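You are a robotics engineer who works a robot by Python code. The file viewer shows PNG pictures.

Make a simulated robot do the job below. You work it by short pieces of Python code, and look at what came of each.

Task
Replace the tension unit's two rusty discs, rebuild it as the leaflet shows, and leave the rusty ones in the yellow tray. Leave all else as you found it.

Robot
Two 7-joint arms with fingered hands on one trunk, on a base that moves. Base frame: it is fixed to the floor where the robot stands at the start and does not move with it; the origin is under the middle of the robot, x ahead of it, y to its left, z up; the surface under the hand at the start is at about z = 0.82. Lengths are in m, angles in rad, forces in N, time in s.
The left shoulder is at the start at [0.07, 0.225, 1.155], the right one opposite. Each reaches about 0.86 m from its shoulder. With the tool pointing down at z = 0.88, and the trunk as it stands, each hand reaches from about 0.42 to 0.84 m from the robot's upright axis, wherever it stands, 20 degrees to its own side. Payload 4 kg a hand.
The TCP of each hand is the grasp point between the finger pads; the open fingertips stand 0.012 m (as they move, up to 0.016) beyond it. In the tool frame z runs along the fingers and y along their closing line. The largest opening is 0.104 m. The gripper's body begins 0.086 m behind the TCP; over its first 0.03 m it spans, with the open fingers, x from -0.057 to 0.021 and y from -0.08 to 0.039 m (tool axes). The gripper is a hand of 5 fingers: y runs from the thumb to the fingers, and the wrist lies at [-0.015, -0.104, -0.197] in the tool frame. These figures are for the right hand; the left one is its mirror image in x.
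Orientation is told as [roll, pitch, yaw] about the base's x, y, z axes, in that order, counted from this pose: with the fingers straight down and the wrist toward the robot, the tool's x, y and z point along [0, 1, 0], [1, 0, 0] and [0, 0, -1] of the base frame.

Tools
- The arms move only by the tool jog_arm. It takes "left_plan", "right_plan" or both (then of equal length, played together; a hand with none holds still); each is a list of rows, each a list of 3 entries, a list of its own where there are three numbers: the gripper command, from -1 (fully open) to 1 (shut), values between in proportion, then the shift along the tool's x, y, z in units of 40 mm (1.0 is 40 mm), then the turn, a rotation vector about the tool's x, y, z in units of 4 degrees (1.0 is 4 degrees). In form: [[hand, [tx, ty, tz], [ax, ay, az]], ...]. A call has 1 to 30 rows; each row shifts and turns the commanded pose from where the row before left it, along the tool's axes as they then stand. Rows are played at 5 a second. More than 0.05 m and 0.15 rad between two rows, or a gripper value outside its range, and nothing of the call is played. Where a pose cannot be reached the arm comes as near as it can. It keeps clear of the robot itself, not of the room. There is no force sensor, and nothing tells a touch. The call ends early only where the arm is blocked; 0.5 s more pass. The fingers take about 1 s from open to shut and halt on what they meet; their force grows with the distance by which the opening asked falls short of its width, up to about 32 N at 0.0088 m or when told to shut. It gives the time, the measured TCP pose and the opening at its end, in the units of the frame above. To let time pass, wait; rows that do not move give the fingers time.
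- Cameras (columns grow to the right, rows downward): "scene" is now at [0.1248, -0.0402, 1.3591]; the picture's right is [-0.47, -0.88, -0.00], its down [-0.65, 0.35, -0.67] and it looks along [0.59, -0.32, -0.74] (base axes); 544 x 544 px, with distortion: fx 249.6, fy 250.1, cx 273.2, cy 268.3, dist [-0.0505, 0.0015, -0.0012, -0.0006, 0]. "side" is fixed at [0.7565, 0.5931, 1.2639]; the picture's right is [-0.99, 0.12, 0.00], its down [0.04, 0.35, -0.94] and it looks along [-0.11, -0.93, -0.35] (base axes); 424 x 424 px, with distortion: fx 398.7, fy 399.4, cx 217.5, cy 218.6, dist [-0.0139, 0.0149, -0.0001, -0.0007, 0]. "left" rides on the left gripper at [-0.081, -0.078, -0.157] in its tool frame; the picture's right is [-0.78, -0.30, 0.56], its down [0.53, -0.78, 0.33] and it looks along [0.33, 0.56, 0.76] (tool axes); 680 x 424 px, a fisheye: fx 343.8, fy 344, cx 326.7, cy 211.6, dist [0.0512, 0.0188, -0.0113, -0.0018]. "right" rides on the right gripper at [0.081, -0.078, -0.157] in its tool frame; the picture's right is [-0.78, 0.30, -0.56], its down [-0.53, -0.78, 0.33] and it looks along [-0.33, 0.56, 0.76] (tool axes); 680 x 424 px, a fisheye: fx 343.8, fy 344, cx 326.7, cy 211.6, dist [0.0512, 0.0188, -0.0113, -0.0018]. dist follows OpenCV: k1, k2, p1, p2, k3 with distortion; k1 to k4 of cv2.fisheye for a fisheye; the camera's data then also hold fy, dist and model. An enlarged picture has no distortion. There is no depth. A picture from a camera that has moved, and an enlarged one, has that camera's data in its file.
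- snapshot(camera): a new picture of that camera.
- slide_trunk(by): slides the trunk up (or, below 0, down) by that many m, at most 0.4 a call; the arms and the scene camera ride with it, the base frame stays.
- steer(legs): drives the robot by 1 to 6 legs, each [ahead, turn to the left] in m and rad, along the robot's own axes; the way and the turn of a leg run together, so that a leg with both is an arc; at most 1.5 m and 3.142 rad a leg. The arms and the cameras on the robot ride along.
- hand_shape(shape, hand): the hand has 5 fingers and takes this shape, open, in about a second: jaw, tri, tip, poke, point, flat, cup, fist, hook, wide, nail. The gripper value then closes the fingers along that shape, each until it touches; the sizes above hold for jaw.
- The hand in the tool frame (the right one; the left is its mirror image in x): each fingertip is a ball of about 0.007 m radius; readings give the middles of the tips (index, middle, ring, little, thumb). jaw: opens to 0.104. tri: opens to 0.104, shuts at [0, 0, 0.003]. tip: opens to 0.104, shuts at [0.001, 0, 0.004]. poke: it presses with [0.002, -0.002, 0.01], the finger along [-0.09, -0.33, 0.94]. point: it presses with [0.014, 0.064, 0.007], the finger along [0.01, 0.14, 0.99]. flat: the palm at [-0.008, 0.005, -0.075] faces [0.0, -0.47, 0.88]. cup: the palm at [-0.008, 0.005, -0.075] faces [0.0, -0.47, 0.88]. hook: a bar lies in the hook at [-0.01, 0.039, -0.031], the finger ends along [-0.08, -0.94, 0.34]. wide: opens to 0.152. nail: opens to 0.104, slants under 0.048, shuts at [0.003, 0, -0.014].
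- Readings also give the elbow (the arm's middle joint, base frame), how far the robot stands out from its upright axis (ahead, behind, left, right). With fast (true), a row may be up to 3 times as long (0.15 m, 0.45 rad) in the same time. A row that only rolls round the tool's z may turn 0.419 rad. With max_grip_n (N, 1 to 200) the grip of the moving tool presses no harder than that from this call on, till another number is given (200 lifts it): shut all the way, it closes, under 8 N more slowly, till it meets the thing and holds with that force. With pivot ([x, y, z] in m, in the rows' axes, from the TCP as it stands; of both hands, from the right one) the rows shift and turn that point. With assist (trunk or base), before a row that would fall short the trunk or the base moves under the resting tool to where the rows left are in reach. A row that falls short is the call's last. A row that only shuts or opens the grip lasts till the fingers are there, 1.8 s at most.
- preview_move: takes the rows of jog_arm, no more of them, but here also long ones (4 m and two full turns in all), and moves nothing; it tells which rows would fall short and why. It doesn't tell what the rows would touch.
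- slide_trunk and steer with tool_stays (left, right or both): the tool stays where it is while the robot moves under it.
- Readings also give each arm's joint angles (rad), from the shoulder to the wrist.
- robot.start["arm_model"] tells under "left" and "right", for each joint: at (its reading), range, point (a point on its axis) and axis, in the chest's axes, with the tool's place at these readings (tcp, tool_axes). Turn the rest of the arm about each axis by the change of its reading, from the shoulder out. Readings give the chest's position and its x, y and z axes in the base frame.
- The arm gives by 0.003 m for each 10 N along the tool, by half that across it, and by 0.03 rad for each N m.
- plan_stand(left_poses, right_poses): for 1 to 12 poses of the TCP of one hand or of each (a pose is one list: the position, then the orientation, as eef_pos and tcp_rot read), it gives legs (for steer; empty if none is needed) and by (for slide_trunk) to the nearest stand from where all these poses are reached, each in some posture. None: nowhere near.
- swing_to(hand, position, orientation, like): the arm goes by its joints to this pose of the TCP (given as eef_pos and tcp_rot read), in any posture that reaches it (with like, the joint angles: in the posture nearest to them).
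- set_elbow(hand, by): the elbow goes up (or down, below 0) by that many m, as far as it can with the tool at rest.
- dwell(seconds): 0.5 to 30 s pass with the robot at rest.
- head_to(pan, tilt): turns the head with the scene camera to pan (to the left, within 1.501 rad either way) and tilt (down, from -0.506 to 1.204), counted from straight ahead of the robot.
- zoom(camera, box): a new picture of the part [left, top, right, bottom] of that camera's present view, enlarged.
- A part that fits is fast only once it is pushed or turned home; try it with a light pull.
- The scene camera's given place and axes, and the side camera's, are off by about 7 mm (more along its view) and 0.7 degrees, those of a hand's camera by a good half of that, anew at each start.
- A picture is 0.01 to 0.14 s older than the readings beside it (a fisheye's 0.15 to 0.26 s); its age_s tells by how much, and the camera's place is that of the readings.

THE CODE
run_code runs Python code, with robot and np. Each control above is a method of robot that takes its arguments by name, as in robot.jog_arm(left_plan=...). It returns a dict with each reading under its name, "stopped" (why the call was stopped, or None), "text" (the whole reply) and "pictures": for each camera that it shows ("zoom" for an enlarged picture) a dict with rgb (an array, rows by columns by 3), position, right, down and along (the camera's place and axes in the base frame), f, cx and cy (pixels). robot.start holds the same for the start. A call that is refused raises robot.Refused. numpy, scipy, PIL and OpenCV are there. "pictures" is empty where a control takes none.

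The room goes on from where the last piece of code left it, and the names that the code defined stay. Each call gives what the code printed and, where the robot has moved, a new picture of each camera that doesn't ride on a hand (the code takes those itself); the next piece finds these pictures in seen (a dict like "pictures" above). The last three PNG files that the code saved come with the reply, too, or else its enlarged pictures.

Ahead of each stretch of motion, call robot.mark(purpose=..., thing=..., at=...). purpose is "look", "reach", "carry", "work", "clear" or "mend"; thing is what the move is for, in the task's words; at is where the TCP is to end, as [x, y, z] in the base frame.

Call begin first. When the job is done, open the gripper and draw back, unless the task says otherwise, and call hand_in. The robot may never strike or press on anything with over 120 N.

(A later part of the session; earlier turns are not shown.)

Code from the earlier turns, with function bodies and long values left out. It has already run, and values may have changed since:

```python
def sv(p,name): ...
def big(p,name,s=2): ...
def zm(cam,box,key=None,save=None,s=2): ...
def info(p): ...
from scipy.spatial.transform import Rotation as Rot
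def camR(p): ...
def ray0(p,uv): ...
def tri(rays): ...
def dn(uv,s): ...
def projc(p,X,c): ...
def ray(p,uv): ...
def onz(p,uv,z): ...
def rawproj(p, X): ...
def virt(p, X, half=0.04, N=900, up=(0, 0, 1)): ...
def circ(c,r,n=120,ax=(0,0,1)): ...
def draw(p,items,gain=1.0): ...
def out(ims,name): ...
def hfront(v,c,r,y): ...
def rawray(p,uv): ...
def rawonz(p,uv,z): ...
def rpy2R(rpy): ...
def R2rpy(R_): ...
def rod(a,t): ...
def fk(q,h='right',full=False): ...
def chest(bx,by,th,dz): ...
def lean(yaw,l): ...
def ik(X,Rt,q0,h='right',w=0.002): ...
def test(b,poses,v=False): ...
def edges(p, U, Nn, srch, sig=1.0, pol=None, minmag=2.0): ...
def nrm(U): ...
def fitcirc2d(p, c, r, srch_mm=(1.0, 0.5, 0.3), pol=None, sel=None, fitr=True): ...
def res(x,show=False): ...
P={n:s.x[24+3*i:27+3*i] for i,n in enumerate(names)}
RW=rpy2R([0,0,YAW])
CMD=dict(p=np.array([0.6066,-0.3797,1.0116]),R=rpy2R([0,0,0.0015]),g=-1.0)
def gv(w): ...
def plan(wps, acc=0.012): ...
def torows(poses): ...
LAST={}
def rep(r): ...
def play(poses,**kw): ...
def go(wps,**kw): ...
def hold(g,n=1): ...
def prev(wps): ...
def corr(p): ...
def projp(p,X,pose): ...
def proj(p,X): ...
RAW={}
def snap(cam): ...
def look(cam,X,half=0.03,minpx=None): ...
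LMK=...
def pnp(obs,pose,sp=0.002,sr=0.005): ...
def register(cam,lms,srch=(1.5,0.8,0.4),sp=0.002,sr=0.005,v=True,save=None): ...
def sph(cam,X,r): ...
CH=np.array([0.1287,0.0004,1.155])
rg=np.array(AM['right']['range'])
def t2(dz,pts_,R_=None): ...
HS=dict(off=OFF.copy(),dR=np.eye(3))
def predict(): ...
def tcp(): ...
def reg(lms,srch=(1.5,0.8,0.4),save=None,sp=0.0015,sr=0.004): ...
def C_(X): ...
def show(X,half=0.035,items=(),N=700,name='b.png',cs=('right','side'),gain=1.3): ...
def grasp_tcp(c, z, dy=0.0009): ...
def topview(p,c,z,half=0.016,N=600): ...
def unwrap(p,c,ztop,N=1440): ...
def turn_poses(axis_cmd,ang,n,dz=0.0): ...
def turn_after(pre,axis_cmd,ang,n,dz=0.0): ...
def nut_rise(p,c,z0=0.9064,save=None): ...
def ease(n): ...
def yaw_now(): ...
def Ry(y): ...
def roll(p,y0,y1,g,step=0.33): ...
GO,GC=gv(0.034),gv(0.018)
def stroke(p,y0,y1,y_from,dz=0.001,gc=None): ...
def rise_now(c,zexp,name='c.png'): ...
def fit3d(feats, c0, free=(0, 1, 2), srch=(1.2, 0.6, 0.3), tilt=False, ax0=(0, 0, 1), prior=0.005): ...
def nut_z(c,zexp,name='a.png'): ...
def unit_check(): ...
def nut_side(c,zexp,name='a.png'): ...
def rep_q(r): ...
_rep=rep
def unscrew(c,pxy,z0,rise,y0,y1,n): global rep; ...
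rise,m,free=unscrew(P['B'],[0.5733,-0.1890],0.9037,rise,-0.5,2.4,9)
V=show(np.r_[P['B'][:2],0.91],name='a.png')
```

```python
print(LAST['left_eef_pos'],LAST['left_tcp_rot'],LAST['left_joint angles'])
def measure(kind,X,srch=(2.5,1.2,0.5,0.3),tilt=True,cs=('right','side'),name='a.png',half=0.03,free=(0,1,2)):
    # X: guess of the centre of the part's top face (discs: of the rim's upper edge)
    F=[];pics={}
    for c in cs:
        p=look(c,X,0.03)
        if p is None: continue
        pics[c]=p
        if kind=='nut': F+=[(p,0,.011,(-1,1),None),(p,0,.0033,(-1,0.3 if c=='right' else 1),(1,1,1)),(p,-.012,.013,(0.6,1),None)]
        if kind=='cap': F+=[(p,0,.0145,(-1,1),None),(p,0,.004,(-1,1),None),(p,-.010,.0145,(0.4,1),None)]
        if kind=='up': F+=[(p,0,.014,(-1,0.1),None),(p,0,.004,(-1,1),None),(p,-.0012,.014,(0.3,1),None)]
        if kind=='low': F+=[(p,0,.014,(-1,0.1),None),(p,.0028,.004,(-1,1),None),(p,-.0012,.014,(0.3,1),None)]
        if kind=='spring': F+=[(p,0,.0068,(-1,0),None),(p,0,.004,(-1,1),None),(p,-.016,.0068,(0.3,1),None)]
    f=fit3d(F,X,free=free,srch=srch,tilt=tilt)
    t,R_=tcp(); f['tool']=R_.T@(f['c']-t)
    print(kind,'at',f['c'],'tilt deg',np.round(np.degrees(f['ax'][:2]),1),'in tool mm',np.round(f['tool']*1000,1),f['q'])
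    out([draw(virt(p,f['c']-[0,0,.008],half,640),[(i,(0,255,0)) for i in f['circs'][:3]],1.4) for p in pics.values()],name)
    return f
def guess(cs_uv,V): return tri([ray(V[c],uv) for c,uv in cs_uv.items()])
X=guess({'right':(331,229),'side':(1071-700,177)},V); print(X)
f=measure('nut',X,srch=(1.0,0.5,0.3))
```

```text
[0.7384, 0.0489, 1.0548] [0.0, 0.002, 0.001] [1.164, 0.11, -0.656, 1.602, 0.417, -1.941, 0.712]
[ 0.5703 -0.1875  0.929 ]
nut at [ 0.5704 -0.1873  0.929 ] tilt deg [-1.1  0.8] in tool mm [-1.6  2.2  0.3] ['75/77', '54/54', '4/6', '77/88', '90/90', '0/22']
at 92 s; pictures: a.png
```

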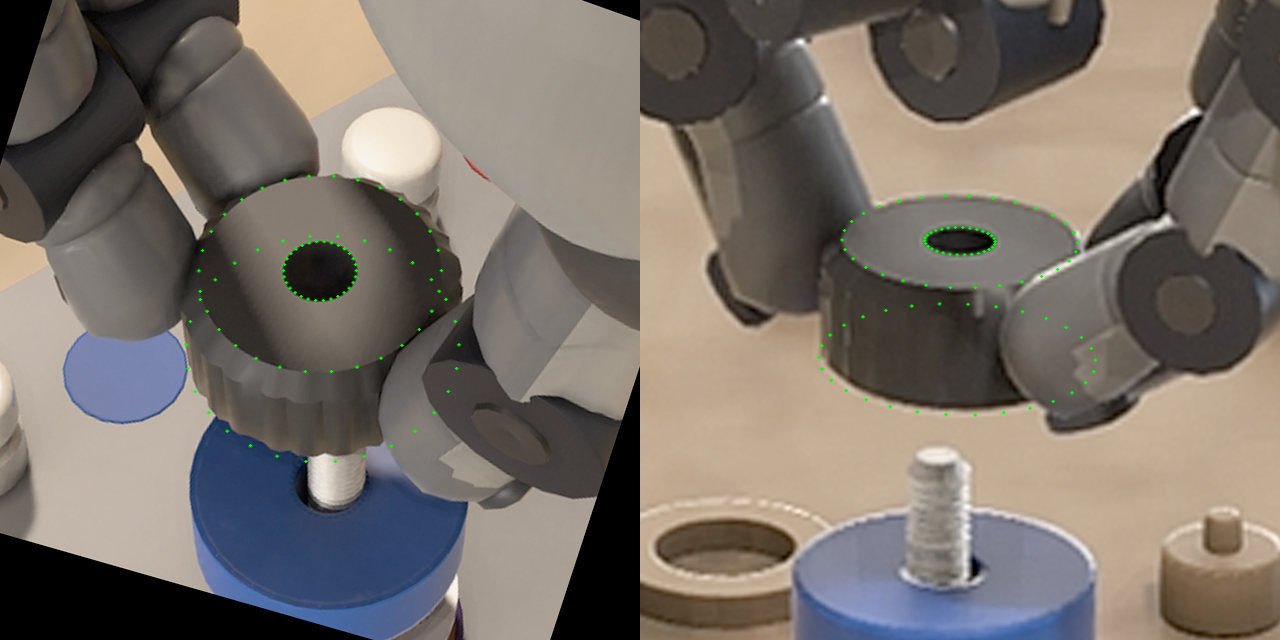

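```python
import inspect
def measure(kind,X,srch=(2.5,1.2,0.5,0.3),tilt=True,cs=('right','side'),name='a.png',half=0.03,free=(0,1,2),dzv=-0.008):
    F=[];pics={}
    for c in cs:
        p=look(c,X,0.032)
        if p is None: continue
        pics[c]=p
        if kind=='nut': F+=[(p,0,.011,(-1,1),None),(p,0,.0033,(-1,0.3 if c=='right' else 1),(1,1,1)),(p,-.011,.0128,(0.6,1),None)]
        if kind=='cap': F+=[(p,0,.0145,(-1,0),None),(p,0,.004,(-1,1),None),(p,-.010,.0145,(0.4,1),None)]
        if kind=='up': F+=[(p,0,.014,(-1,0.1),None),(p,0,.004,(-1,1),None),(p,-.0012,.014,(0.3,1),None)]
        if kind=='low': F+=[(p,0,.014,(-1,0.1),None),(p,.0028,.0036,(-1,1),None),(p,-.0012,.014,(0.3,1),None)]
        if kind=='spring': F+=[(p,0,.0068,(-1,0),None),(p,0,.004,(-1,1),None),(p,-.016,.0068,(0.3,1),None)]
    f=fit3d(F,X,free=free,srch=srch,tilt=tilt)
    t,R_=tcp(); f['tool']=R_.T@(f['c']-t); f['pics']=pics
    print(kind,'at',f['c'],'tilt deg',np.round(np.degrees(f['ax'][:2]),1),'in tool mm',np.round(f['tool']*1000,1),f['q'])
    out([draw(virt(p,f['c']+[0,0,dzv],half,640),[(i,(0,255,0)) for i in f['circs'][:3]],1.4) for p in pics.values()],name)
    return f
def tcp_for(X,tool,R_=None): return np.array(X)-(RW if R_ is None else R_)@tool
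held=f['tool'].copy()
HS['off']=np.array([-0.002,0.0005,0.0003]); HS['dR']=np.eye(3)
tg=tcp_for(P['H1']+[0,0,0.012],held)
w=[dict(p=C_(tg)+[-0.03,0.04,0.075],R=Ry(0.2),v=0.045,c=0.05),dict(p=C_(tg)+[0,0,0.012],R=RW,v=0.03)]
prev(w)
r=go(w)
for n in ('H1','H2','H3'): LMK[n]=(P[n],0.0026,(1,1,1))
predict(); big(RAW['right'],'b.png')
V=show(P['H1']+[0,0,0.012],name='a.png',items=[circ(P['H1'],0.007,30)])
```

```text
25 rows every row is in reach
right fingertips at the last pose, as now bent (base frame): [[0.738, -0.391, 0.859], [0.735, -0.406, 0.858], [0.708, -0.417, 0.925], [0.704, -0.428, 0.93], [0.703, -0.391, 0.86]]
t 97.3 cmd [ 0.7181 -0.3946  0.8622] err mm [1.2 0.8 1.1] rot [ 0.001 -0.     0.008] open 0.0188 stopped None chest z 1.1546
  tips [[8.4, 16.8, 4.4], [-9.0, 16.7, 3.5], [0.8, -16.1, 3.3]] q [-0.911, 2.546, 0.059, 1.691, 0.838, -0.262, 1.911]
   ["right joints allow a turn about the tool's z of: [1.047, -1.396]"]
at 97 s; pictures: scene, side, b.png, a.png
```

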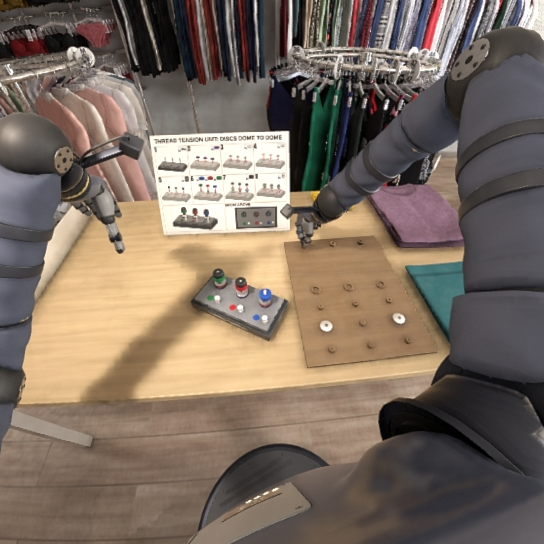

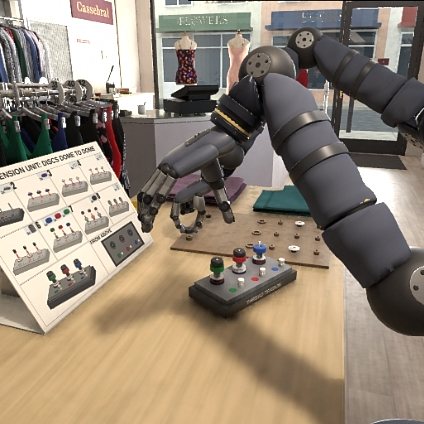

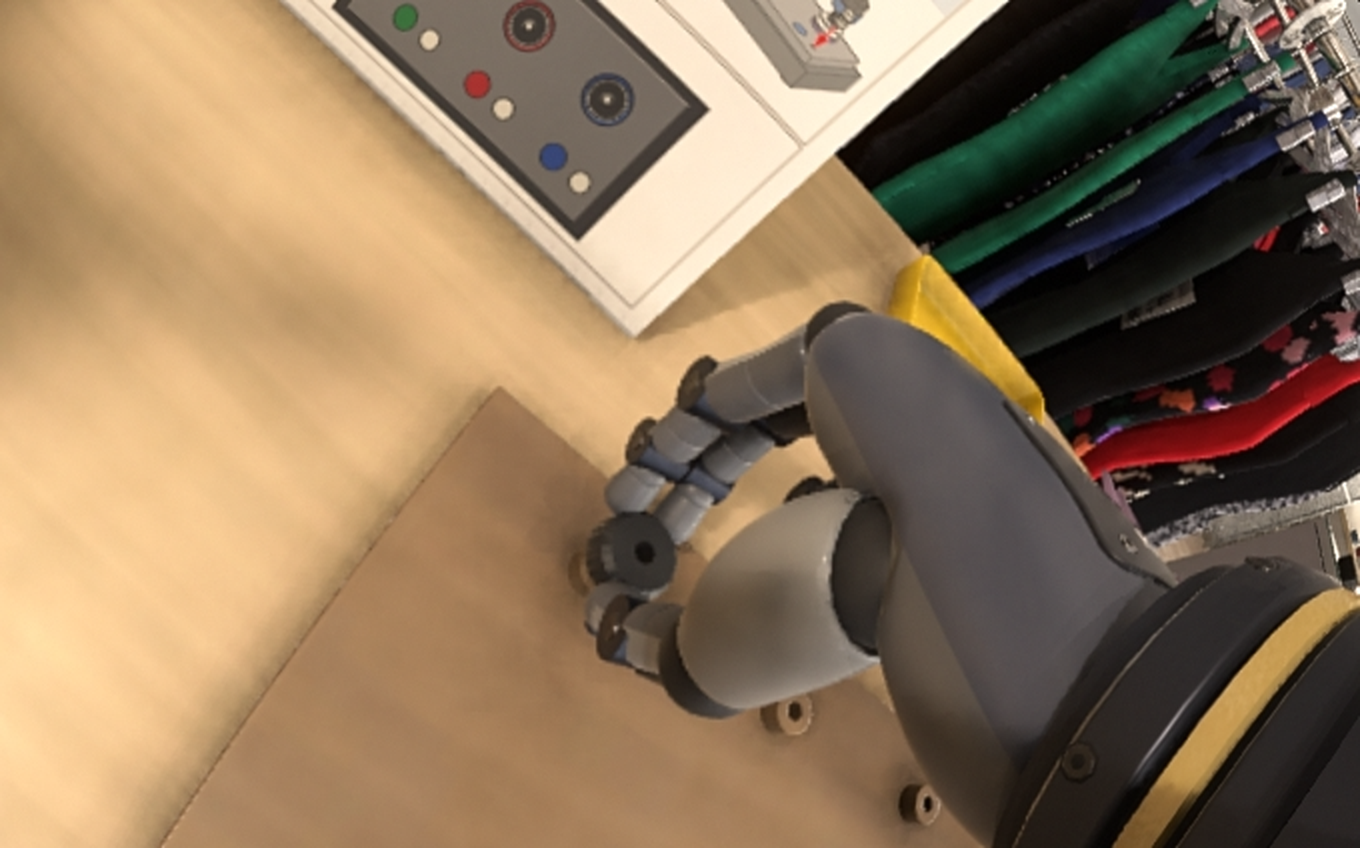

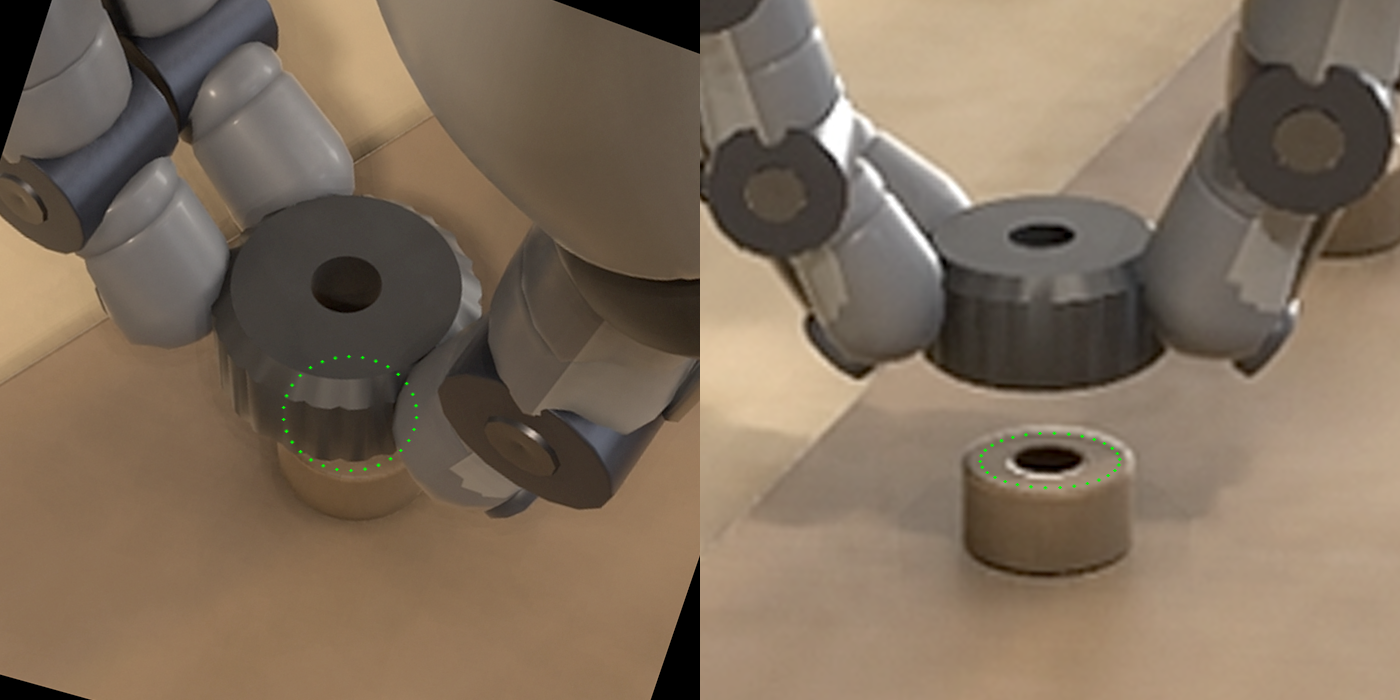

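```python
go([dict(p=CMD['p']+[-0.0008,0,-0.0127],v=0.005)])
robot.mark(purpose='clear',thing='nut of the blue post',at=(CMD['p']+[0,0,0.05]).tolist())
p0=CMD['p'].copy()
play([(p0,RW,gv(0.028)),(p0,RW,gv(0.038)),(p0+[0,0,0.008],RW,gv(0.04)),(p0+[0,0,0.025],RW,gv(0.042)),(p0+[-0.004,0,0.05],RW,gv(0.044)),(p0+[-0.01,0,0.07],RW,gv(0.044))])
predict()
f=measure('nut',P['H1']+[0,0,0.012],name='a.png')
NB=f['c'].copy()
# the other shoulder branch: look for a posture over the next part and check the joint path
qa=np.array(LAST['right_joint angles'])
def swing_path(qa,qb):
    return np.array([fk(qa+(qb-qa)*t)[0]+CH for t in np.linspace(0,1,11)])
for nm,X in (('blue',np.r_[P['B'][:2],0.94]),('green',np.r_[P['G'][:2],0.945])):
    qb,e,m=ik(X-CH,RW,np.array([1.4,0.9,-1.5,2.2,0.8,-1.5,1.5])); print(nm,qb,e,m,fk(qb,full=True)[2][3]+CH); print(swing_path(qa,qb))
```

```text
t 98.4 cmd [ 0.7173 -0.3946  0.8495] err mm [ 0.2  0.3 -0.2] rot [ 0.001 -0.     0.008] open 0.0207 stopped None chest z 1.1549
  tips [[8.3, 16.9, 2.9], [-9.0, 16.7, 3.5], [0.4, -17.0, 2.8]] q [-0.956, 2.473, 0.14, 1.682, 0.855, -0.321, 1.82]
   ["right joints allow a turn about the tool's z of: [1.047, -1.222]"]
t 100.9 cmd [ 0.7073 -0.3946  0.9195] err mm [ 0.8 -0.6  3.2] rot [ 0.001 -0.     0.   ] open 0.0441 stopped None chest z 1.155
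  tips [[9.2, 29.0, 4.4], [-9.2, 28.4, 4.0], [-0.2, -30.2, 3.3]] q [-0.731, 2.403, 0.141, 1.77, 1.241, -0.414, 1.393]
   ["right joints allow a turn about the tool's z of: [1.571, -0.175]"]
nut at [ 0.7171 -0.395   0.8503] tilt deg [-0.2 -0.1] in tool mm [ 2.  11.7 69.5] ['24/30', '1/3', '8/9', '72/85', '85/90', '6/24']
blue [ 1.7069  0.9399 -1.7922  2.3879  0.9039 -1.5351  1.7475] 2.758205623136768e-05 0.1253479226250902 [ 0.4076 -0.4793  1.1794]
[[ 0.708  -0.3952  0.9229]
 [ 0.6634 -0.4808  0.9483]
 [ 0.6129 -0.526   0.9447]
 [ 0.5739 -0.5306  0.9201]
 [ 0.5544 -0.5     0.8889]
 [ 0.5528 -0.4439  0.8653]
 [ 0.5607 -0.3748  0.8573]
 [ 0.5692 -0.3054  0.8654]
 [ 0.5731 -0.2467  0.885 ]
 [ 0.5728 -0.2066  0.9105]
 [ 0.5721 -0.1888  0.94  ]]
green [ 1.7075  0.6026 -1.7736  1.9541  0.9785 -1.4539  1.6778] 4.147489058831766e-06 0.5532092437507619 [ 0.4794 -0.3952  1.1898]
[[ 0.708  -0.3952  0.9229]
 [ 0.6702 -0.4966  0.9505]
 [ 0.6234 -0.5521  0.9409]
 [ 0.591  -0.5591  0.9045]
 [ 0.5837 -0.5226  0.8613]
 [ 0.5985 -0.4533  0.8303]
 [ 0.6237 -0.3662  0.8219]
 [ 0.6467 -0.2771  0.836 ]
 [ 0.6612 -0.1996  0.8653]
 [ 0.6686 -0.1437  0.9024]
 [ 0.6752 -0.1134  0.945 ]]
at 101 s; pictures: scene, side, a.png
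```

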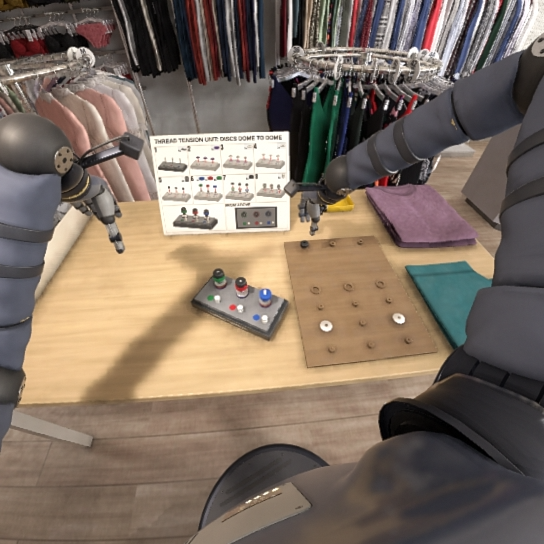

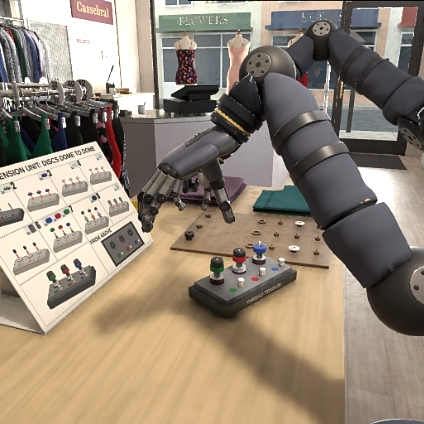

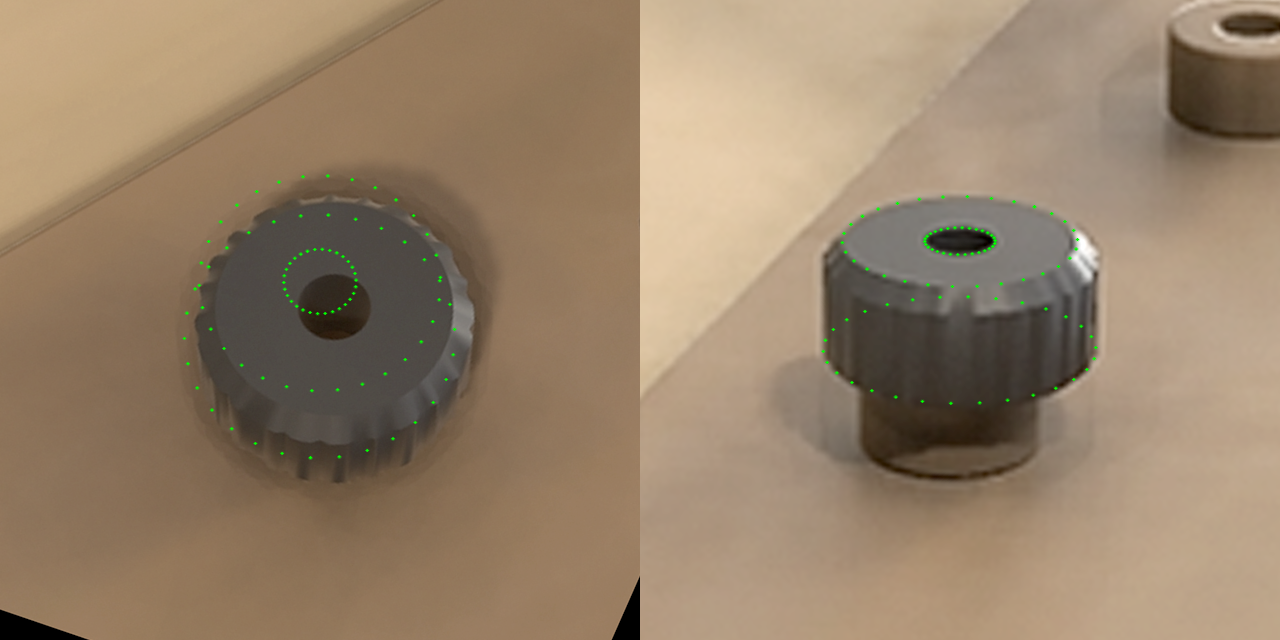

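```python
def selfmotion(q,X,Rt,n=60,step=0.05):
    outq=[]
    for sgn in (1,-1):
        qq=q.copy(); pv=None; L=[]
        for k in range(n):
            x,R_,pts,axs=fk(qq,'right',True)
            J=np.vstack([np.cross(axs,x-pts).T,0.3*axs.T]); e=np.r_[X-x,0.3*Rot.from_matrix(Rt@R_.T).as_rotvec()]
            nv=np.linalg.svd(J)[2][-1]
            if pv is None: nv=nv*np.sign(nv[0])*sgn
            elif nv@pv<0: nv=-nv
            pv=nv; qq=qq+np.linalg.pinv(J)@e
            if np.minimum(qq-rg[:,0],rg[:,1]-qq).min()<0.05: break
            L.append(qq.copy()); qq=qq+step*nv
        outq.append(L)
    return outq[1][::-1]+outq[0][1:]
for zend in (0.96,1.0):
    X=np.r_[P['G'][:2],zend]
    qb,e,m=ik(X-CH,RW,np.array([1.4,0.9,-1.5,2.2,0.8,-1.5,1.5]))
    for q in selfmotion(qb,X-CH,RW)[::6]:
        pa=np.array([fk(qa+(q-qa)*t)[0]+CH for t in np.linspace(0,1,31)])
        d=(pa[-1]-pa[0]); d/=np.linalg.norm(d); dev=np.linalg.norm(np.cross(pa-pa[0],d),axis=1).max()
        print(zend,np.round(q,2),'elbow',np.round(fk(q,full=True)[2][3]+CH,2),'zmin %.3f'%pa[:,2].min(),'near unit %.3f'%pa[pa[:,1]>-0.27,2].min(),'dev %.2f'%dev)
for nm in 'GB':
  for dz in (0,0.12):
    q=np.array([1.4,0.9,-1.5,2.2,0.8,-1.5,1.5]); X=np.r_[P[nm][:2],0.905]-CH-[0,0,dz]; s_=[]
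    q,e,m=ik(X,RW,q); q0=q.copy()
    for ys in (np.arange(-0.3,-1.6,-0.3),np.arange(0,3.4,0.3)):
        q=q0.copy()
        for y in ys:
            q,e,m=ik(X,Ry(y),q); s_.append((round(y,1),'%.0f/%.2f'%(e*1000,m)))
    print(nm,dz,' '.join('%s:%s'%a for a in sorted(s_)))
```

```text
0.96 [ 1.01  0.43 -0.88  1.95  0.49 -1.95  1.16] elbow [ 0.46 -0.35  1.  ] zmin 0.816 near unit 0.864 dev 0.15
0.96 [ 1.13  0.51 -1.04  1.95  0.63 -1.87  1.29] elbow [ 0.47 -0.37  1.04] zmin 0.821 near unit 0.856 dev 0.15
0.96 [ 1.28  0.57 -1.21  1.95  0.75 -1.78  1.4 ] elbow [ 0.48 -0.39  1.08] zmin 0.826 near unit 0.861 dev 0.15
0.96 [ 1.43  0.61 -1.4   1.95  0.85 -1.68  1.5 ] elbow [ 0.48 -0.4   1.12] zmin 0.828 near unit 0.856 dev 0.15
0.96 [ 1.59  0.62 -1.59  1.95  0.94 -1.57  1.59] elbow [ 0.48 -0.4   1.16] zmin 0.830 near unit 0.862 dev 0.14
0.96 [ 1.75  0.6  -1.78  1.95  1.02 -1.45  1.67] elbow [ 0.48 -0.4   1.2 ] zmin 0.831 near unit 0.858 dev 0.14
0.96 [ 1.91  0.56 -1.97  1.95  1.1  -1.33  1.74] elbow [ 0.47 -0.38  1.24] zmin 0.832 near unit 0.846 dev 0.14
0.96 [ 2.06  0.49 -2.15  1.95  1.17 -1.19  1.81] elbow [ 0.47 -0.37  1.29] zmin 0.831 near unit 0.844 dev 0.13
0.96 [ 2.19  0.4  -2.32  1.95  1.24 -1.03  1.88] elbow [ 0.46 -0.34  1.33] zmin 0.830 near unit 0.844 dev 0.13
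0.96 [ 2.31  0.27 -2.48  1.95  1.32 -0.87  1.94] elbow [ 0.45 -0.3   1.36] zmin 0.830 near unit 0.836 dev 0.13
1.0 [ 1.19  0.48 -0.97  1.95  0.67 -1.96  1.25] elbow [ 0.48 -0.36  1.05] zmin 0.842 near unit 0.887 dev 0.13
1.0 [ 1.32  0.55 -1.14  1.95  0.8  -1.86  1.36] elbow [ 0.48 -0.38  1.09] zmin 0.847 near unit 0.893 dev 0.13
1.0 [ 1.47  0.59 -1.32  1.95  0.91 -1.75  1.46] elbow [ 0.48 -0.39  1.13] zmin 0.851 near unit 0.887 dev 0.13
1.0 [ 1.63  0.61 -1.51  1.95  1.   -1.64  1.54] elbow [ 0.48 -0.4   1.17] zmin 0.854 near unit 0.893 dev 0.13
1.0 [ 1.79  0.61 -1.7   1.95  1.09 -1.52  1.61] elbow [ 0.47 -0.4   1.21] zmin 0.855 near unit 0.888 dev 0.13
1.0 [ 1.95  0.58 -1.89  1.95  1.17 -1.39  1.67] elbow [ 0.47 -0.39  1.26] zmin 0.855 near unit 0.884 dev 0.13
1.0 [ 2.1   0.52 -2.07  1.95  1.25 -1.25  1.72] elbow [ 0.46 -0.37  1.3 ] zmin 0.855 near unit 0.872 dev 0.13
1.0 [ 2.24  0.44 -2.25  1.95  1.33 -1.09  1.77] elbow [ 0.45 -0.35  1.34] zmin 0.854 near unit 0.870 dev 0.12
1.0 [ 2.37  0.33 -2.42  1.95  1.42 -0.93  1.81] elbow [ 0.43 -0.32  1.37] zmin 0.853 near unit 0.869 dev 0.12
G 0 -1.5:0/0.31 -1.2:0/0.36 -0.9:0/0.39 -0.6:0/0.45 -0.3:0/0.53 0.0:0/0.55 0.3:0/0.56 0.6:0/0.61 0.9:0/0.70 1.2:0/0.83 1.5:0/0.80 1.8:0/0.66 2.1:0/0.52 2.4:0/0.38 2.7:0/0.26 3.0:0/0.16 3.3:0/0.10
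G 0.12 -1.5:0/0.29 -1.2:0/0.33 -0.9:0/0.37 -0.6:0/0.44 -0.3:0/0.56 0.0:0/0.68 0.3:0/0.69 0.6:0/0.74 0.9:0/0.84 1.2:0/0.96 1.5:0/0.89 1.8:0/0.74 2.1:0/0.60 2.4:0/0.46 2.7:0/0.33 3.0:0/0.24 3.3:0/0.18
B 0 -1.5:0/0.06 -1.2:0/0.25 -0.9:0/0.29 -0.6:0/0.20 -0.3:0/0.15 0.0:0/0.13 0.3:0/0.16 0.6:0/0.23 0.9:0/0.32 1.2:0/0.44 1.5:0/0.56 1.8:0/0.67 2.1:0/0.59 2.4:0/0.48 2.7:0/0.38 3.0:0/0.31 3.3:0/0.26
B 0.12 -1.5:0/0.04 -1.2:0/0.23 -0.9:0/0.26 -0.6:0/0.33 -0.3:0/0.31 0.0:0/0.29 0.3:0/0.32 0.6:0/0.38 0.9:0/0.47 1.2:0/0.58 1.5:0/0.69 1.8:0/0.81 2.1:0/0.69 2.4:0/0.57 2.7:0/0.48 3.0:0/0.40 3.3:0/0.35
at 101 s; pictures: none, as the robot has not moved
```

```python
def lowpt(q):
    x,R_=fk(q); pts_=np.array([[0.009,0.03,0.004],[-0.009,0.03,0.004],[0,-0.03,0.003],[-0.04,0.03,-0.04],[0.081,-0.078,-0.14]])@R_.T+x+CH; return pts_[:,2].min()-0.011
for X in ([0.66,-0.30,1.0],[0.62,-0.30,1.0],[0.60,-0.30,0.97],[0.6,-0.25,1.0],[0.62,-0.2,1.02],[0.64,-0.15,1.05],[0.62,-0.35,0.97],[0.58,-0.35,0.96]):
  for yw in (-0.25,0.5):
    X=np.array(X); qb,e,m=ik(X-CH,Ry(yw),np.array([1.6,0.9,-1.5,2.2,0.8,-1.5,1.5])); best=None
    for q in selfmotion(qb,X-CH,Ry(yw))[::4]:
        qs=[qa+(q-qa)*t for t in np.linspace(0,1,21)]; pa=np.array([fk(k)[0]+CH for k in qs])
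        d=(pa[-1]-pa[0]); d/=np.linalg.norm(d); dev=np.linalg.norm(np.cross(pa-pa[0],d),axis=1).max()
        sc=pa[:,2].min()
        if best is None or sc>best[0]: best=(sc,q,dev,min(lowpt(k) for k in qs),pa[pa[:,2].argmin()],fk(q,full=True)[2][3][2]+CH[2])
    if best: print(X,yw,'zmin %.3f dev %.2f low %.3f'%(best[0],best[2],best[3]),np.round(best[1],2),np.round(best[4],2),'elbow z %.2f'%best[5])
```

```text
[ 0.66 -0.3   1.  ] -0.25 zmin 0.923 dev 0.16 low 0.908 [ 0.74  0.68 -0.27  2.06  0.59 -1.95  0.68] [ 0.71 -0.4   0.92] elbow z 0.98
[ 0.66 -0.3   1.  ] 0.5 zmin 0.923 dev 0.16 low 0.908 [ 0.69  0.5   0.07  1.9   0.85 -1.95 -0.18] [ 0.71 -0.4   0.92] elbow z 0.94
[ 0.62 -0.3   1.  ] -0.25 zmin 0.923 dev 0.15 low 0.908 [ 0.69  0.81 -0.28  2.2   0.71 -1.95  0.82] [ 0.71 -0.4   0.92] elbow z 0.99
[ 0.62 -0.3   1.  ] 0.5 zmin 0.923 dev 0.15 low 0.908 [ 0.59  0.59  0.1   2.05  0.97 -1.94 -0.08] [ 0.71 -0.4   0.92] elbow z 0.94
[ 0.6  -0.3   0.97] -0.25 zmin 0.923 dev 0.15 low 0.907 [ 0.77  1.13 -0.6   2.28  0.86 -1.67  1.08] [ 0.71 -0.4   0.92] elbow z 1.06
[ 0.6  -0.3   0.97] 0.5 zmin 0.923 dev 0.14 low 0.908 [ 0.46  0.55  0.17  2.13  0.93 -1.94 -0.12] [ 0.71 -0.4   0.92] elbow z 0.91
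[ 0.6  -0.25  1.  ] -0.25 zmin 0.921 dev 0.17 low 0.901 [ 1.3   1.09 -1.11  2.3   0.99 -1.69  1.31] [ 0.58 -0.44  0.92] elbow z 1.12
[ 0.6  -0.25  1.  ] 0.5 zmin 0.923 dev 0.13 low 0.908 [ 0.6   0.6  -0.03  2.18  0.98 -1.93  0.11] [ 0.71 -0.4   0.92] elbow z 0.94
[ 0.62 -0.2   1.02] -0.25 zmin 0.908 dev 0.17 low 0.884 [ 1.6   0.93 -1.39  2.21  1.06 -1.68  1.45] [ 0.6  -0.41  0.91] elbow z 1.17
[ 0.62 -0.2   1.02] 0.5 zmin 0.923 dev 0.13 low 0.905 [ 0.85  0.74 -0.4   2.13  1.08 -1.75  0.36] [ 0.71 -0.4   0.92] elbow z 1.00
[ 0.64 -0.15  1.05] -0.25 zmin 0.903 dev 0.16 low 0.876 [ 1.95  0.74 -1.7   2.08  1.23 -1.55  1.58] [ 0.61 -0.44  0.9 ] elbow z 1.25
[ 0.64 -0.15  1.05] 0.5 zmin 0.923 dev 0.14 low 0.904 [ 1.14  0.73 -0.71  2.04  1.14 -1.67  0.52] [ 0.71 -0.4   0.92] elbow z 1.06
[ 0.62 -0.35  0.97] -0.25 zmin 0.923 dev 0.15 low 0.908 [ 0.47  0.64  0.04  2.16  0.53 -1.95  0.48] [ 0.71 -0.4   0.92] elbow z 0.93
[ 0.62 -0.35  0.97] 0.5 zmin 0.923 dev 0.15 low 0.908 [ 0.49  0.56  0.26  1.97  0.93 -1.94 -0.28] [ 0.71 -0.4   0.92] elbow z 0.92
[ 0.58 -0.35  0.96] -0.25 zmin 0.923 dev 0.12 low 0.908 [ 0.32  0.71  0.12  2.3   0.61 -1.94  0.54] [ 0.71 -0.4   0.92] elbow z 0.92
[ 0.58 -0.35  0.96] 0.5 zmin 0.923 dev 0.12 low 0.908 [ 0.35  0.59  0.34  2.11  1.01 -1.93 -0.25] [ 0.71 -0.4   0.92] elbow z 0.91
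at 101 s; pictures: none, as the robot has not moved
```

```python
X=np.array([0.63,-0.22,1.0]); yw=0.25
qb,e,m=ik(X-CH,Ry(yw),np.array([1.6,0.9,-1.5,2.2,0.8,-1.5,1.5])); c_=[]
for q in selfmotion(qb,X-CH,Ry(yw))[::2]:
    qs=[qa+(q-qa)*t for t in np.linspace(0,1,21)]; pa=np.array([fk(k)[0]+CH for k in qs])
    c_.append((round(pa[:,2].min(),3),round(min(lowpt(k) for k in qs),3),round(np.minimum(q-rg[:,0],rg[:,1]-q).min(),2),q))
ok=[c for c in c_ if c[0]>=0.918]; best=max(ok,key=lambda c:c[2]); print(best); print(swing_path(qa,best[3]))
robot.mark(purpose='reach',thing='nut of the green post',at=[0.675,-0.113,0.904])
r=robot.swing_to(hand='right',position=X.tolist(),orientation=[0,0,yw],like=best[3].tolist())
CMD.update(p=X.copy(),R=Ry(yw)); rep(r); print(r['right_elbow'])
```

```text
(np.float64(0.921), np.float64(0.902), np.float64(0.36), array([ 0.9195,  0.9112, -0.6177,  2.1556,  1.0139, -1.6122,  0.643 ]))
[[ 0.708  -0.3952  0.9229]
 [ 0.6827 -0.4552  0.9478]
 [ 0.6526 -0.4935  0.9564]
 [ 0.6259 -0.5092  0.9518]
 [ 0.6078 -0.5036  0.9399]
 [ 0.6005 -0.4792  0.9275]
 [ 0.6027 -0.4398  0.9208]
 [ 0.6111 -0.3897  0.9239]
 [ 0.6212 -0.3337  0.9388]
 [ 0.6286 -0.2759  0.9649]
 [ 0.63   -0.22    1.    ]]
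t 104.6 cmd [ 0.63 -0.22  1.  ] err mm [-0.9  1.1  0.1] rot [-0.004 -0.002 -0.   ] open 0.0441 stopped None chest z 1.1548
  tips [[9.2, 29.0, 4.4], [-9.2, 28.4, 4.0], [-0.2, -30.2, 3.3]] q [0.918, 0.908, -0.614, 2.159, 1.009, -1.62, 0.644]
[0.3744, -0.4754, 1.0402]
at 105 s; pictures: scene, side
```

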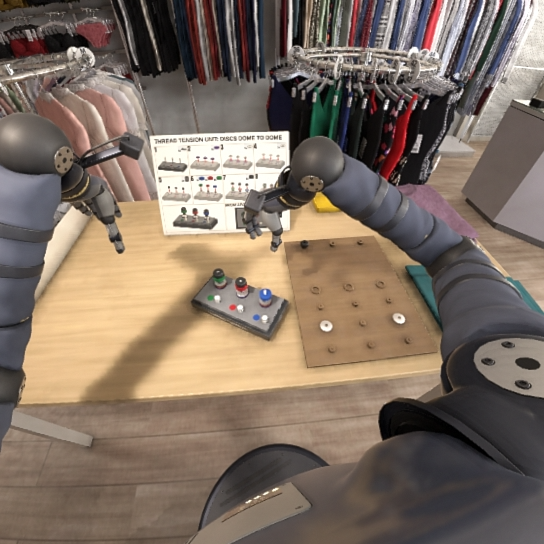

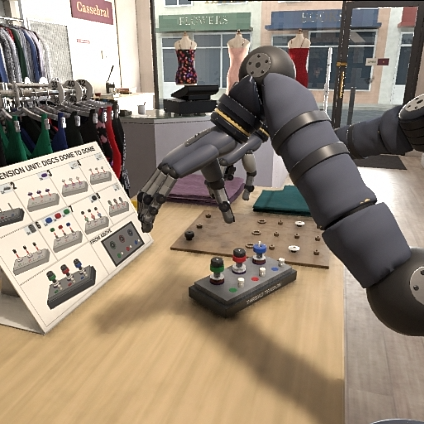

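```python
HS['off']=np.array([-0.002,0.0008,0.0003]); HS['dR']=np.eye(3)
tg=np.r_[P['G'][:2],0.904]
w=[dict(p=C_(tg)+[-0.002,-0.005,0.05],R=RW,c=0.04),dict(p=C_(tg)+[0,0,0.016],g=gv(0.040),v=0.015)]
prev(w); go(w)
reg(['g','r','b','G','R','B'],srch=(3,1.5,0.5),sp=0.003,sr=0.006,save='c.png')
big(RAW['right'],'b.png')
V=show(np.r_[P['G'][:2],0.905],name='a.png')
```

```text
10 rows every row is in reach
right fingertips at the last pose, as now bent (base frame): [[0.707, -0.112, 0.916], [0.703, -0.13, 0.916], [0.664, -0.137, 0.975], [0.66, -0.147, 0.982], [0.648, -0.107, 0.917]]
t 107.1 cmd [ 0.6771 -0.1142  0.9197] err mm [0.5 1.3 1. ] rot [0.    0.002 0.   ] open 0.0407 stopped None chest z 1.1548
  tips [[8.5, 26.7, 3.8], [-8.6, 27.0, 4.1], [0.4, -28.1, 3.6]] q [0.953, 0.469, -0.942, 1.943, 0.461, -1.855, 1.194]
   ["right joints allow a turn about the tool's z of: [1.396, -4.014]"]
right shift mm [-0.86 -0.55  0.7 ] rot mrad [ 1.4 -1.1  0.9] {'g': 0.02, 'r': 0.02, 'G': 0.01, 'R': 0.01}
  true tcp [ 0.6745 -0.1137  0.9206] off [-2.61  0.52  0.92] dR mrad [ 1.4 -1.1  0.9]
at 107 s; pictures: scene, side, c.png, b.png, a.png
```

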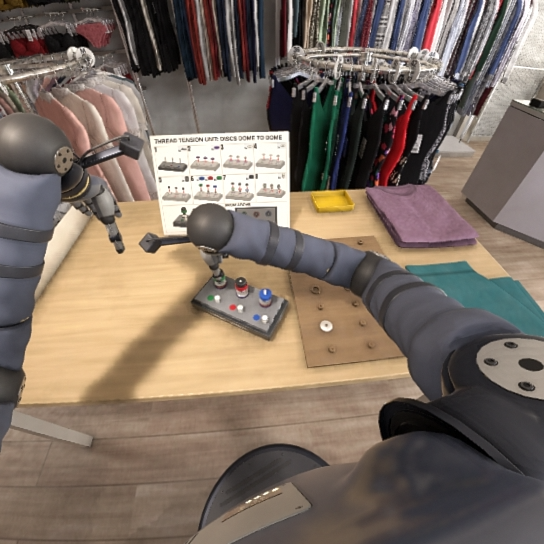

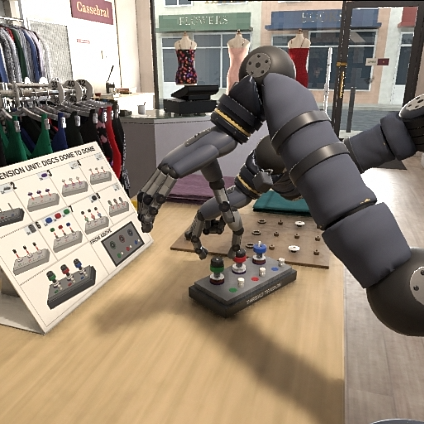

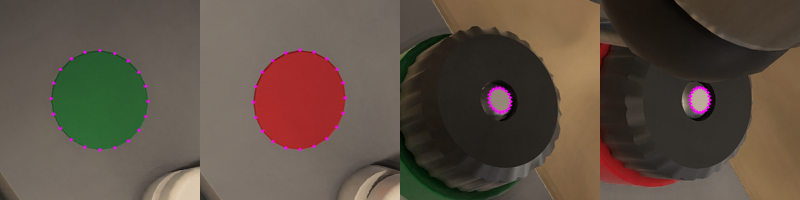

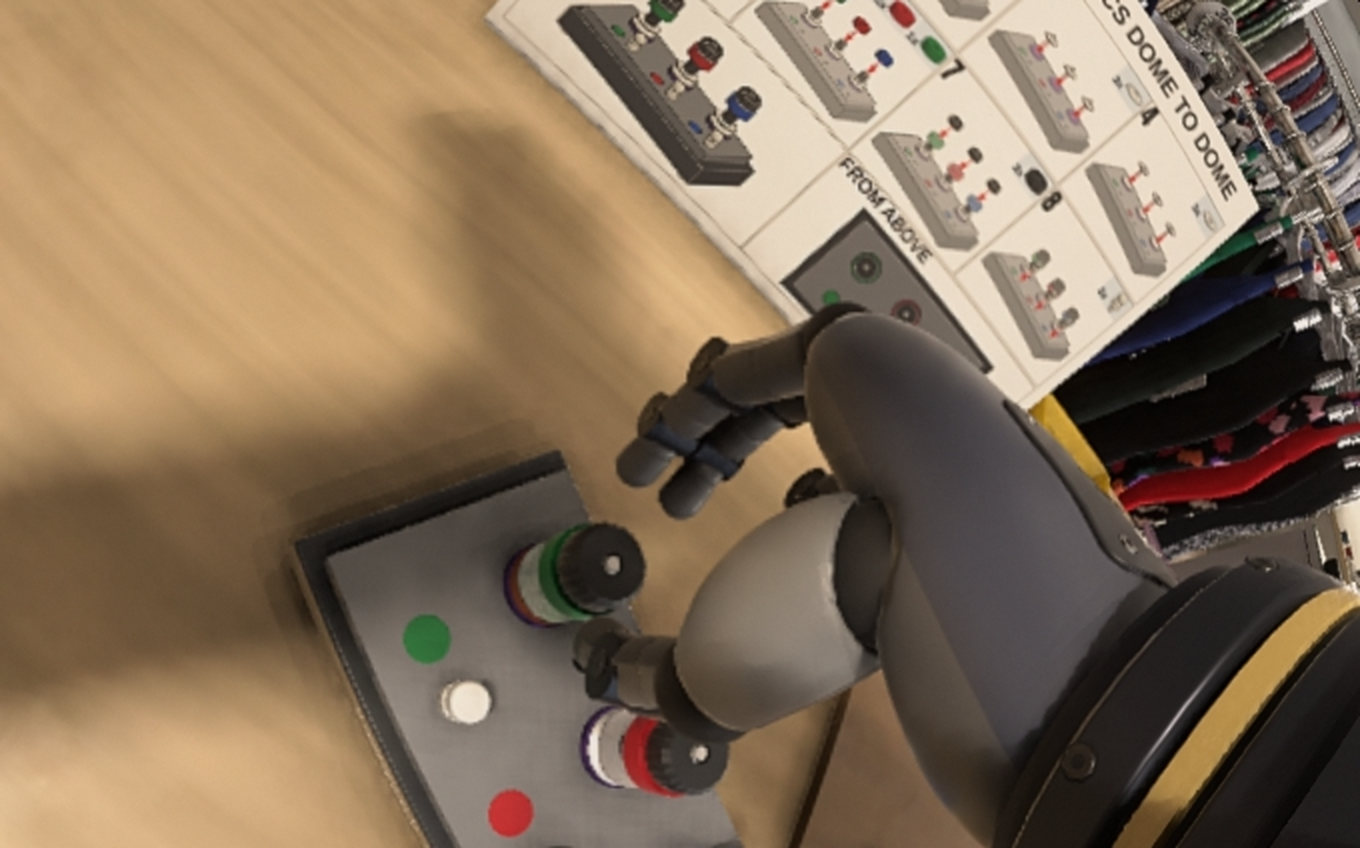

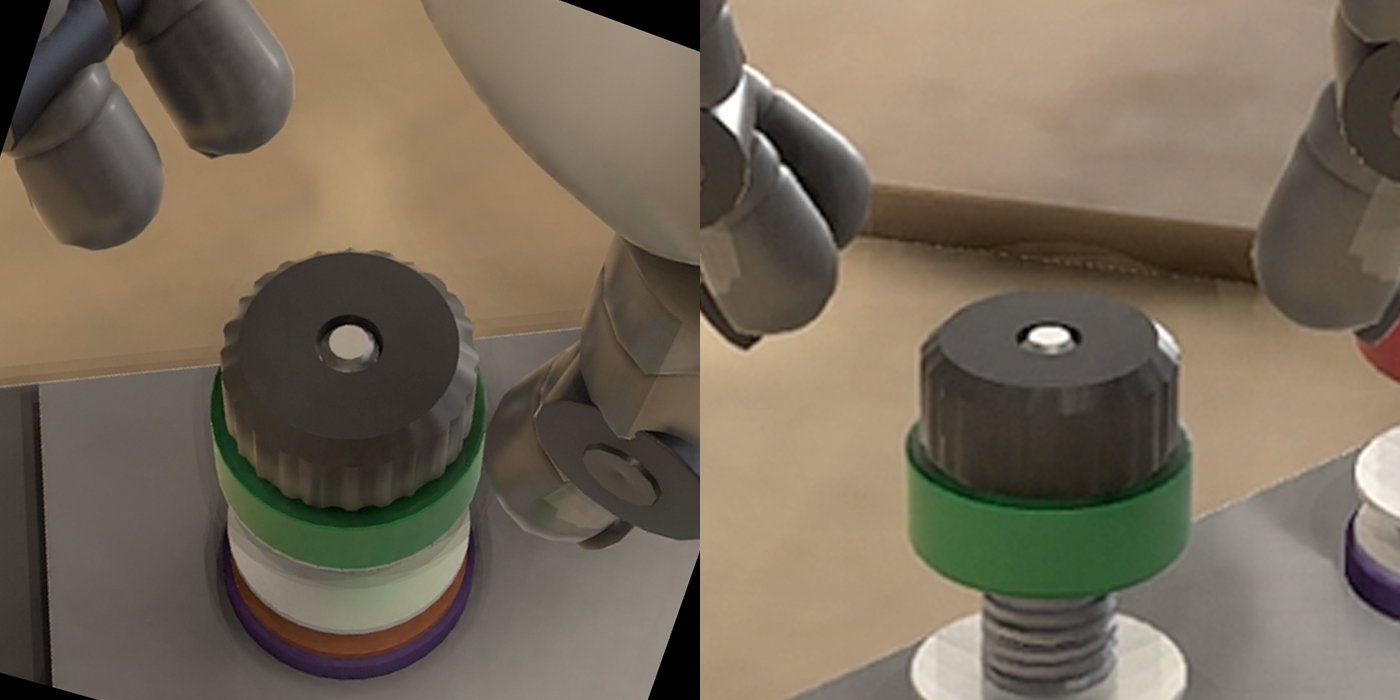

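```python
pg=np.r_[P['G'][:2]-[-0.0024,0.0004],0.9032]
m0,q=nut_side(P['G'],0.9064); print('start height',m0,q)
go([dict(p=pg,g=gv(0.033),v=0.007)])
robot.mark(purpose='work',thing='nut of the green post',at=[0.675,-0.113,0.908])
ps=[(pg,RW,gv(0.025)),(pg,RW,GC),(pg+[0,0,0.0012],RW,GC)]+roll(pg+[0,0,0.0012],-0.25,3.4,GC)
pv=robot.preview_move(right_plan=torows(ps))['text']; print(pv)
if pv.startswith('every'):
    r=play(ps,max_grip_n=12); print(r['right_elbow'])
    m,q=nut_side(P['G'],0.9070); print(m,q); unit_check()
```

```text
start height 2.541599233907288e-05 ['11/13', '40/57']
t 108.2 cmd [ 0.6775 -0.1138  0.9032] err mm [-0.3 -0.8 -1.5] rot [0.    0.002 0.   ] open 0.031 stopped None chest z 1.1548
  tips [[7.7, 24.4, 3.4], [-9.0, 23.2, 4.7], [-0.4, -23.8, 3.1]] q [0.922, 0.476, -0.958, 1.936, 0.433, -1.82, 1.201]
   ["right joints allow a turn about the tool's z of: [1.745, -4.014]"]
every row is in reach
right fingertips at the last pose, as now bent (base frame): [[0.656, -0.128, 0.9], [0.653, -0.111, 0.9], [0.678, -0.088, 0.96], [0.676, -0.076, 0.966], [0.701, -0.108, 0.901]]
t 112.3 cmd [ 0.6775 -0.1138  0.9044] err mm [0.2 0.2 0.2] rot [ 0.003  0.001 -0.002] open 0.0155 stopped None chest z 1.1588
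  tips [[8.1, 16.4, 3.3], [-9.0, 15.3, 2.9], [0.7, -15.4, 4.1]] q [1.536, 0.159, -1.723, 0.862, 1.939, -2.011, -2.651]
   ["right joints allow a turn about the tool's z of: [5.411, -0.349]"]
[0.5289, -0.262, 1.1441]
0.0004179584367280942 ['22/23', '46/68']
[('g', [0.03, -0.09], 90), ('r', [0.07, -0.24], 90), ('b', [0.0, -0.3], 90), ('G', [0.06, -0.01], 90), ('R', [-0.09, 0.1], 59)]
at 112 s; pictures: scene, side, a.png
```

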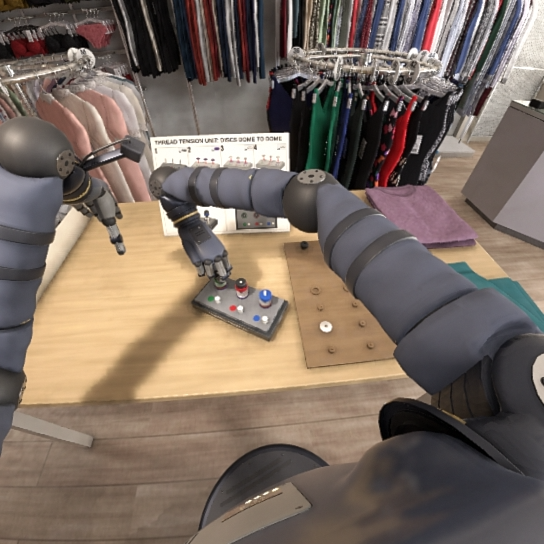

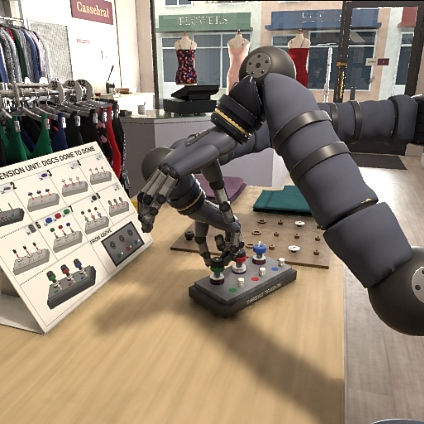

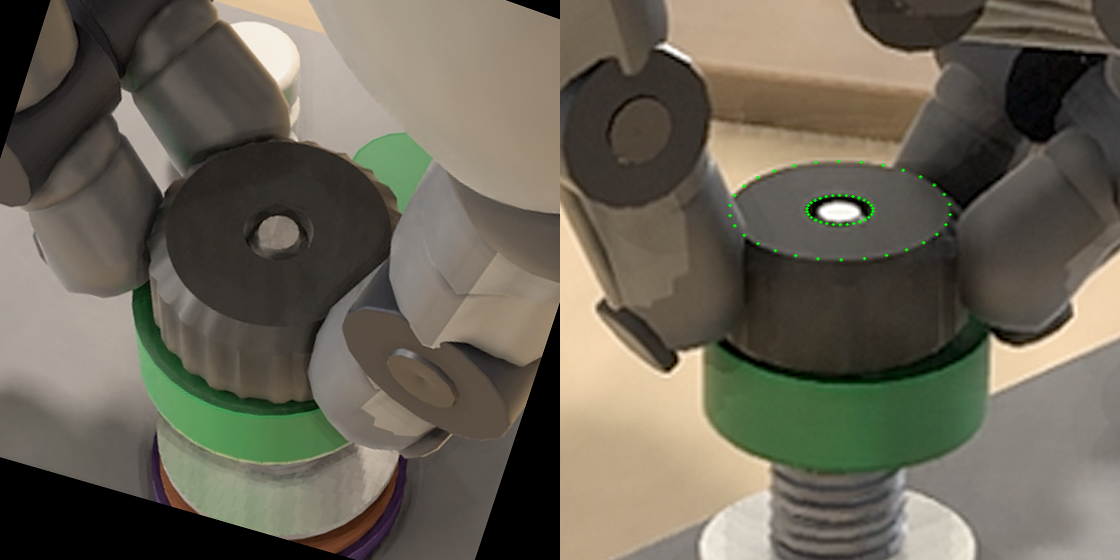

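```python
def unscrew(c,pxy,z0,rise,y0,y1,n):
    global rep
    rep=rep_q
    try:
        for k in range(n):
            pc=np.r_[pxy,z0+rise]
            need=(0.00412-rise)*1000*2*np.pi; last=need<=y1-y0
            ye=y0+max(need,0.8) if last else y1
            ps=stroke(pc,y0,ye,yaw_now_u(),dz=0.0015)
            if last: ps.append((ps[-1][0]+[0,0,0.002],ps[-1][1],ps[-1][2]))
            r=play(ps); YU[0]=ye
            exp=rise+(ye-y0)/(2*np.pi)*0.001; m,q=nut_side(c,0.9064+exp+(0.0008 if last else 0))
            print('t',r['time'],'expected %.2f measured %.2f'%(exp*1000,m*1000),q,'open',r['right_opening'],'err',np.round((np.array(r['right_eef_pos'])-CMD['p'])*1000,1),r['right_joint angles'])
            if m>exp+0.0002 or m<exp-0.0003: return exp,m,m>exp
            rise=m
    finally: rep=_rep
    return rise,m,False
YU=[3.4]
def yaw_now_u(): return YU[0]
rise,m,free=unscrew(P['G'],pg[:2],0.9032,0.00041,-0.3,3.25,3)
```

```text
t 120.7 expected 0.98 measured 0.93 ['26/26', '58/67'] open 0.0188 err [-1.2  0.3  0.1] [1.541, 0.178, -1.707, 0.855, 2.004, -1.984, -2.522]
t 129.2 expected 1.49 measured 1.49 ['23/23', '63/68'] open 0.0211 err [-0.2 -0.7 -0.3] [1.522, 0.187, -1.674, 0.853, 1.981, -1.991, -2.52]
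t 137.8 expected 2.05 measured 2.07 ['26/26', '68/74'] open 0.0219 err [ 1.4  0.8 -0.7] [1.536, 0.18, -1.696, 0.857, 1.995, -1.988, -2.52]
at 138 s; pictures: scene, side, a.png
```

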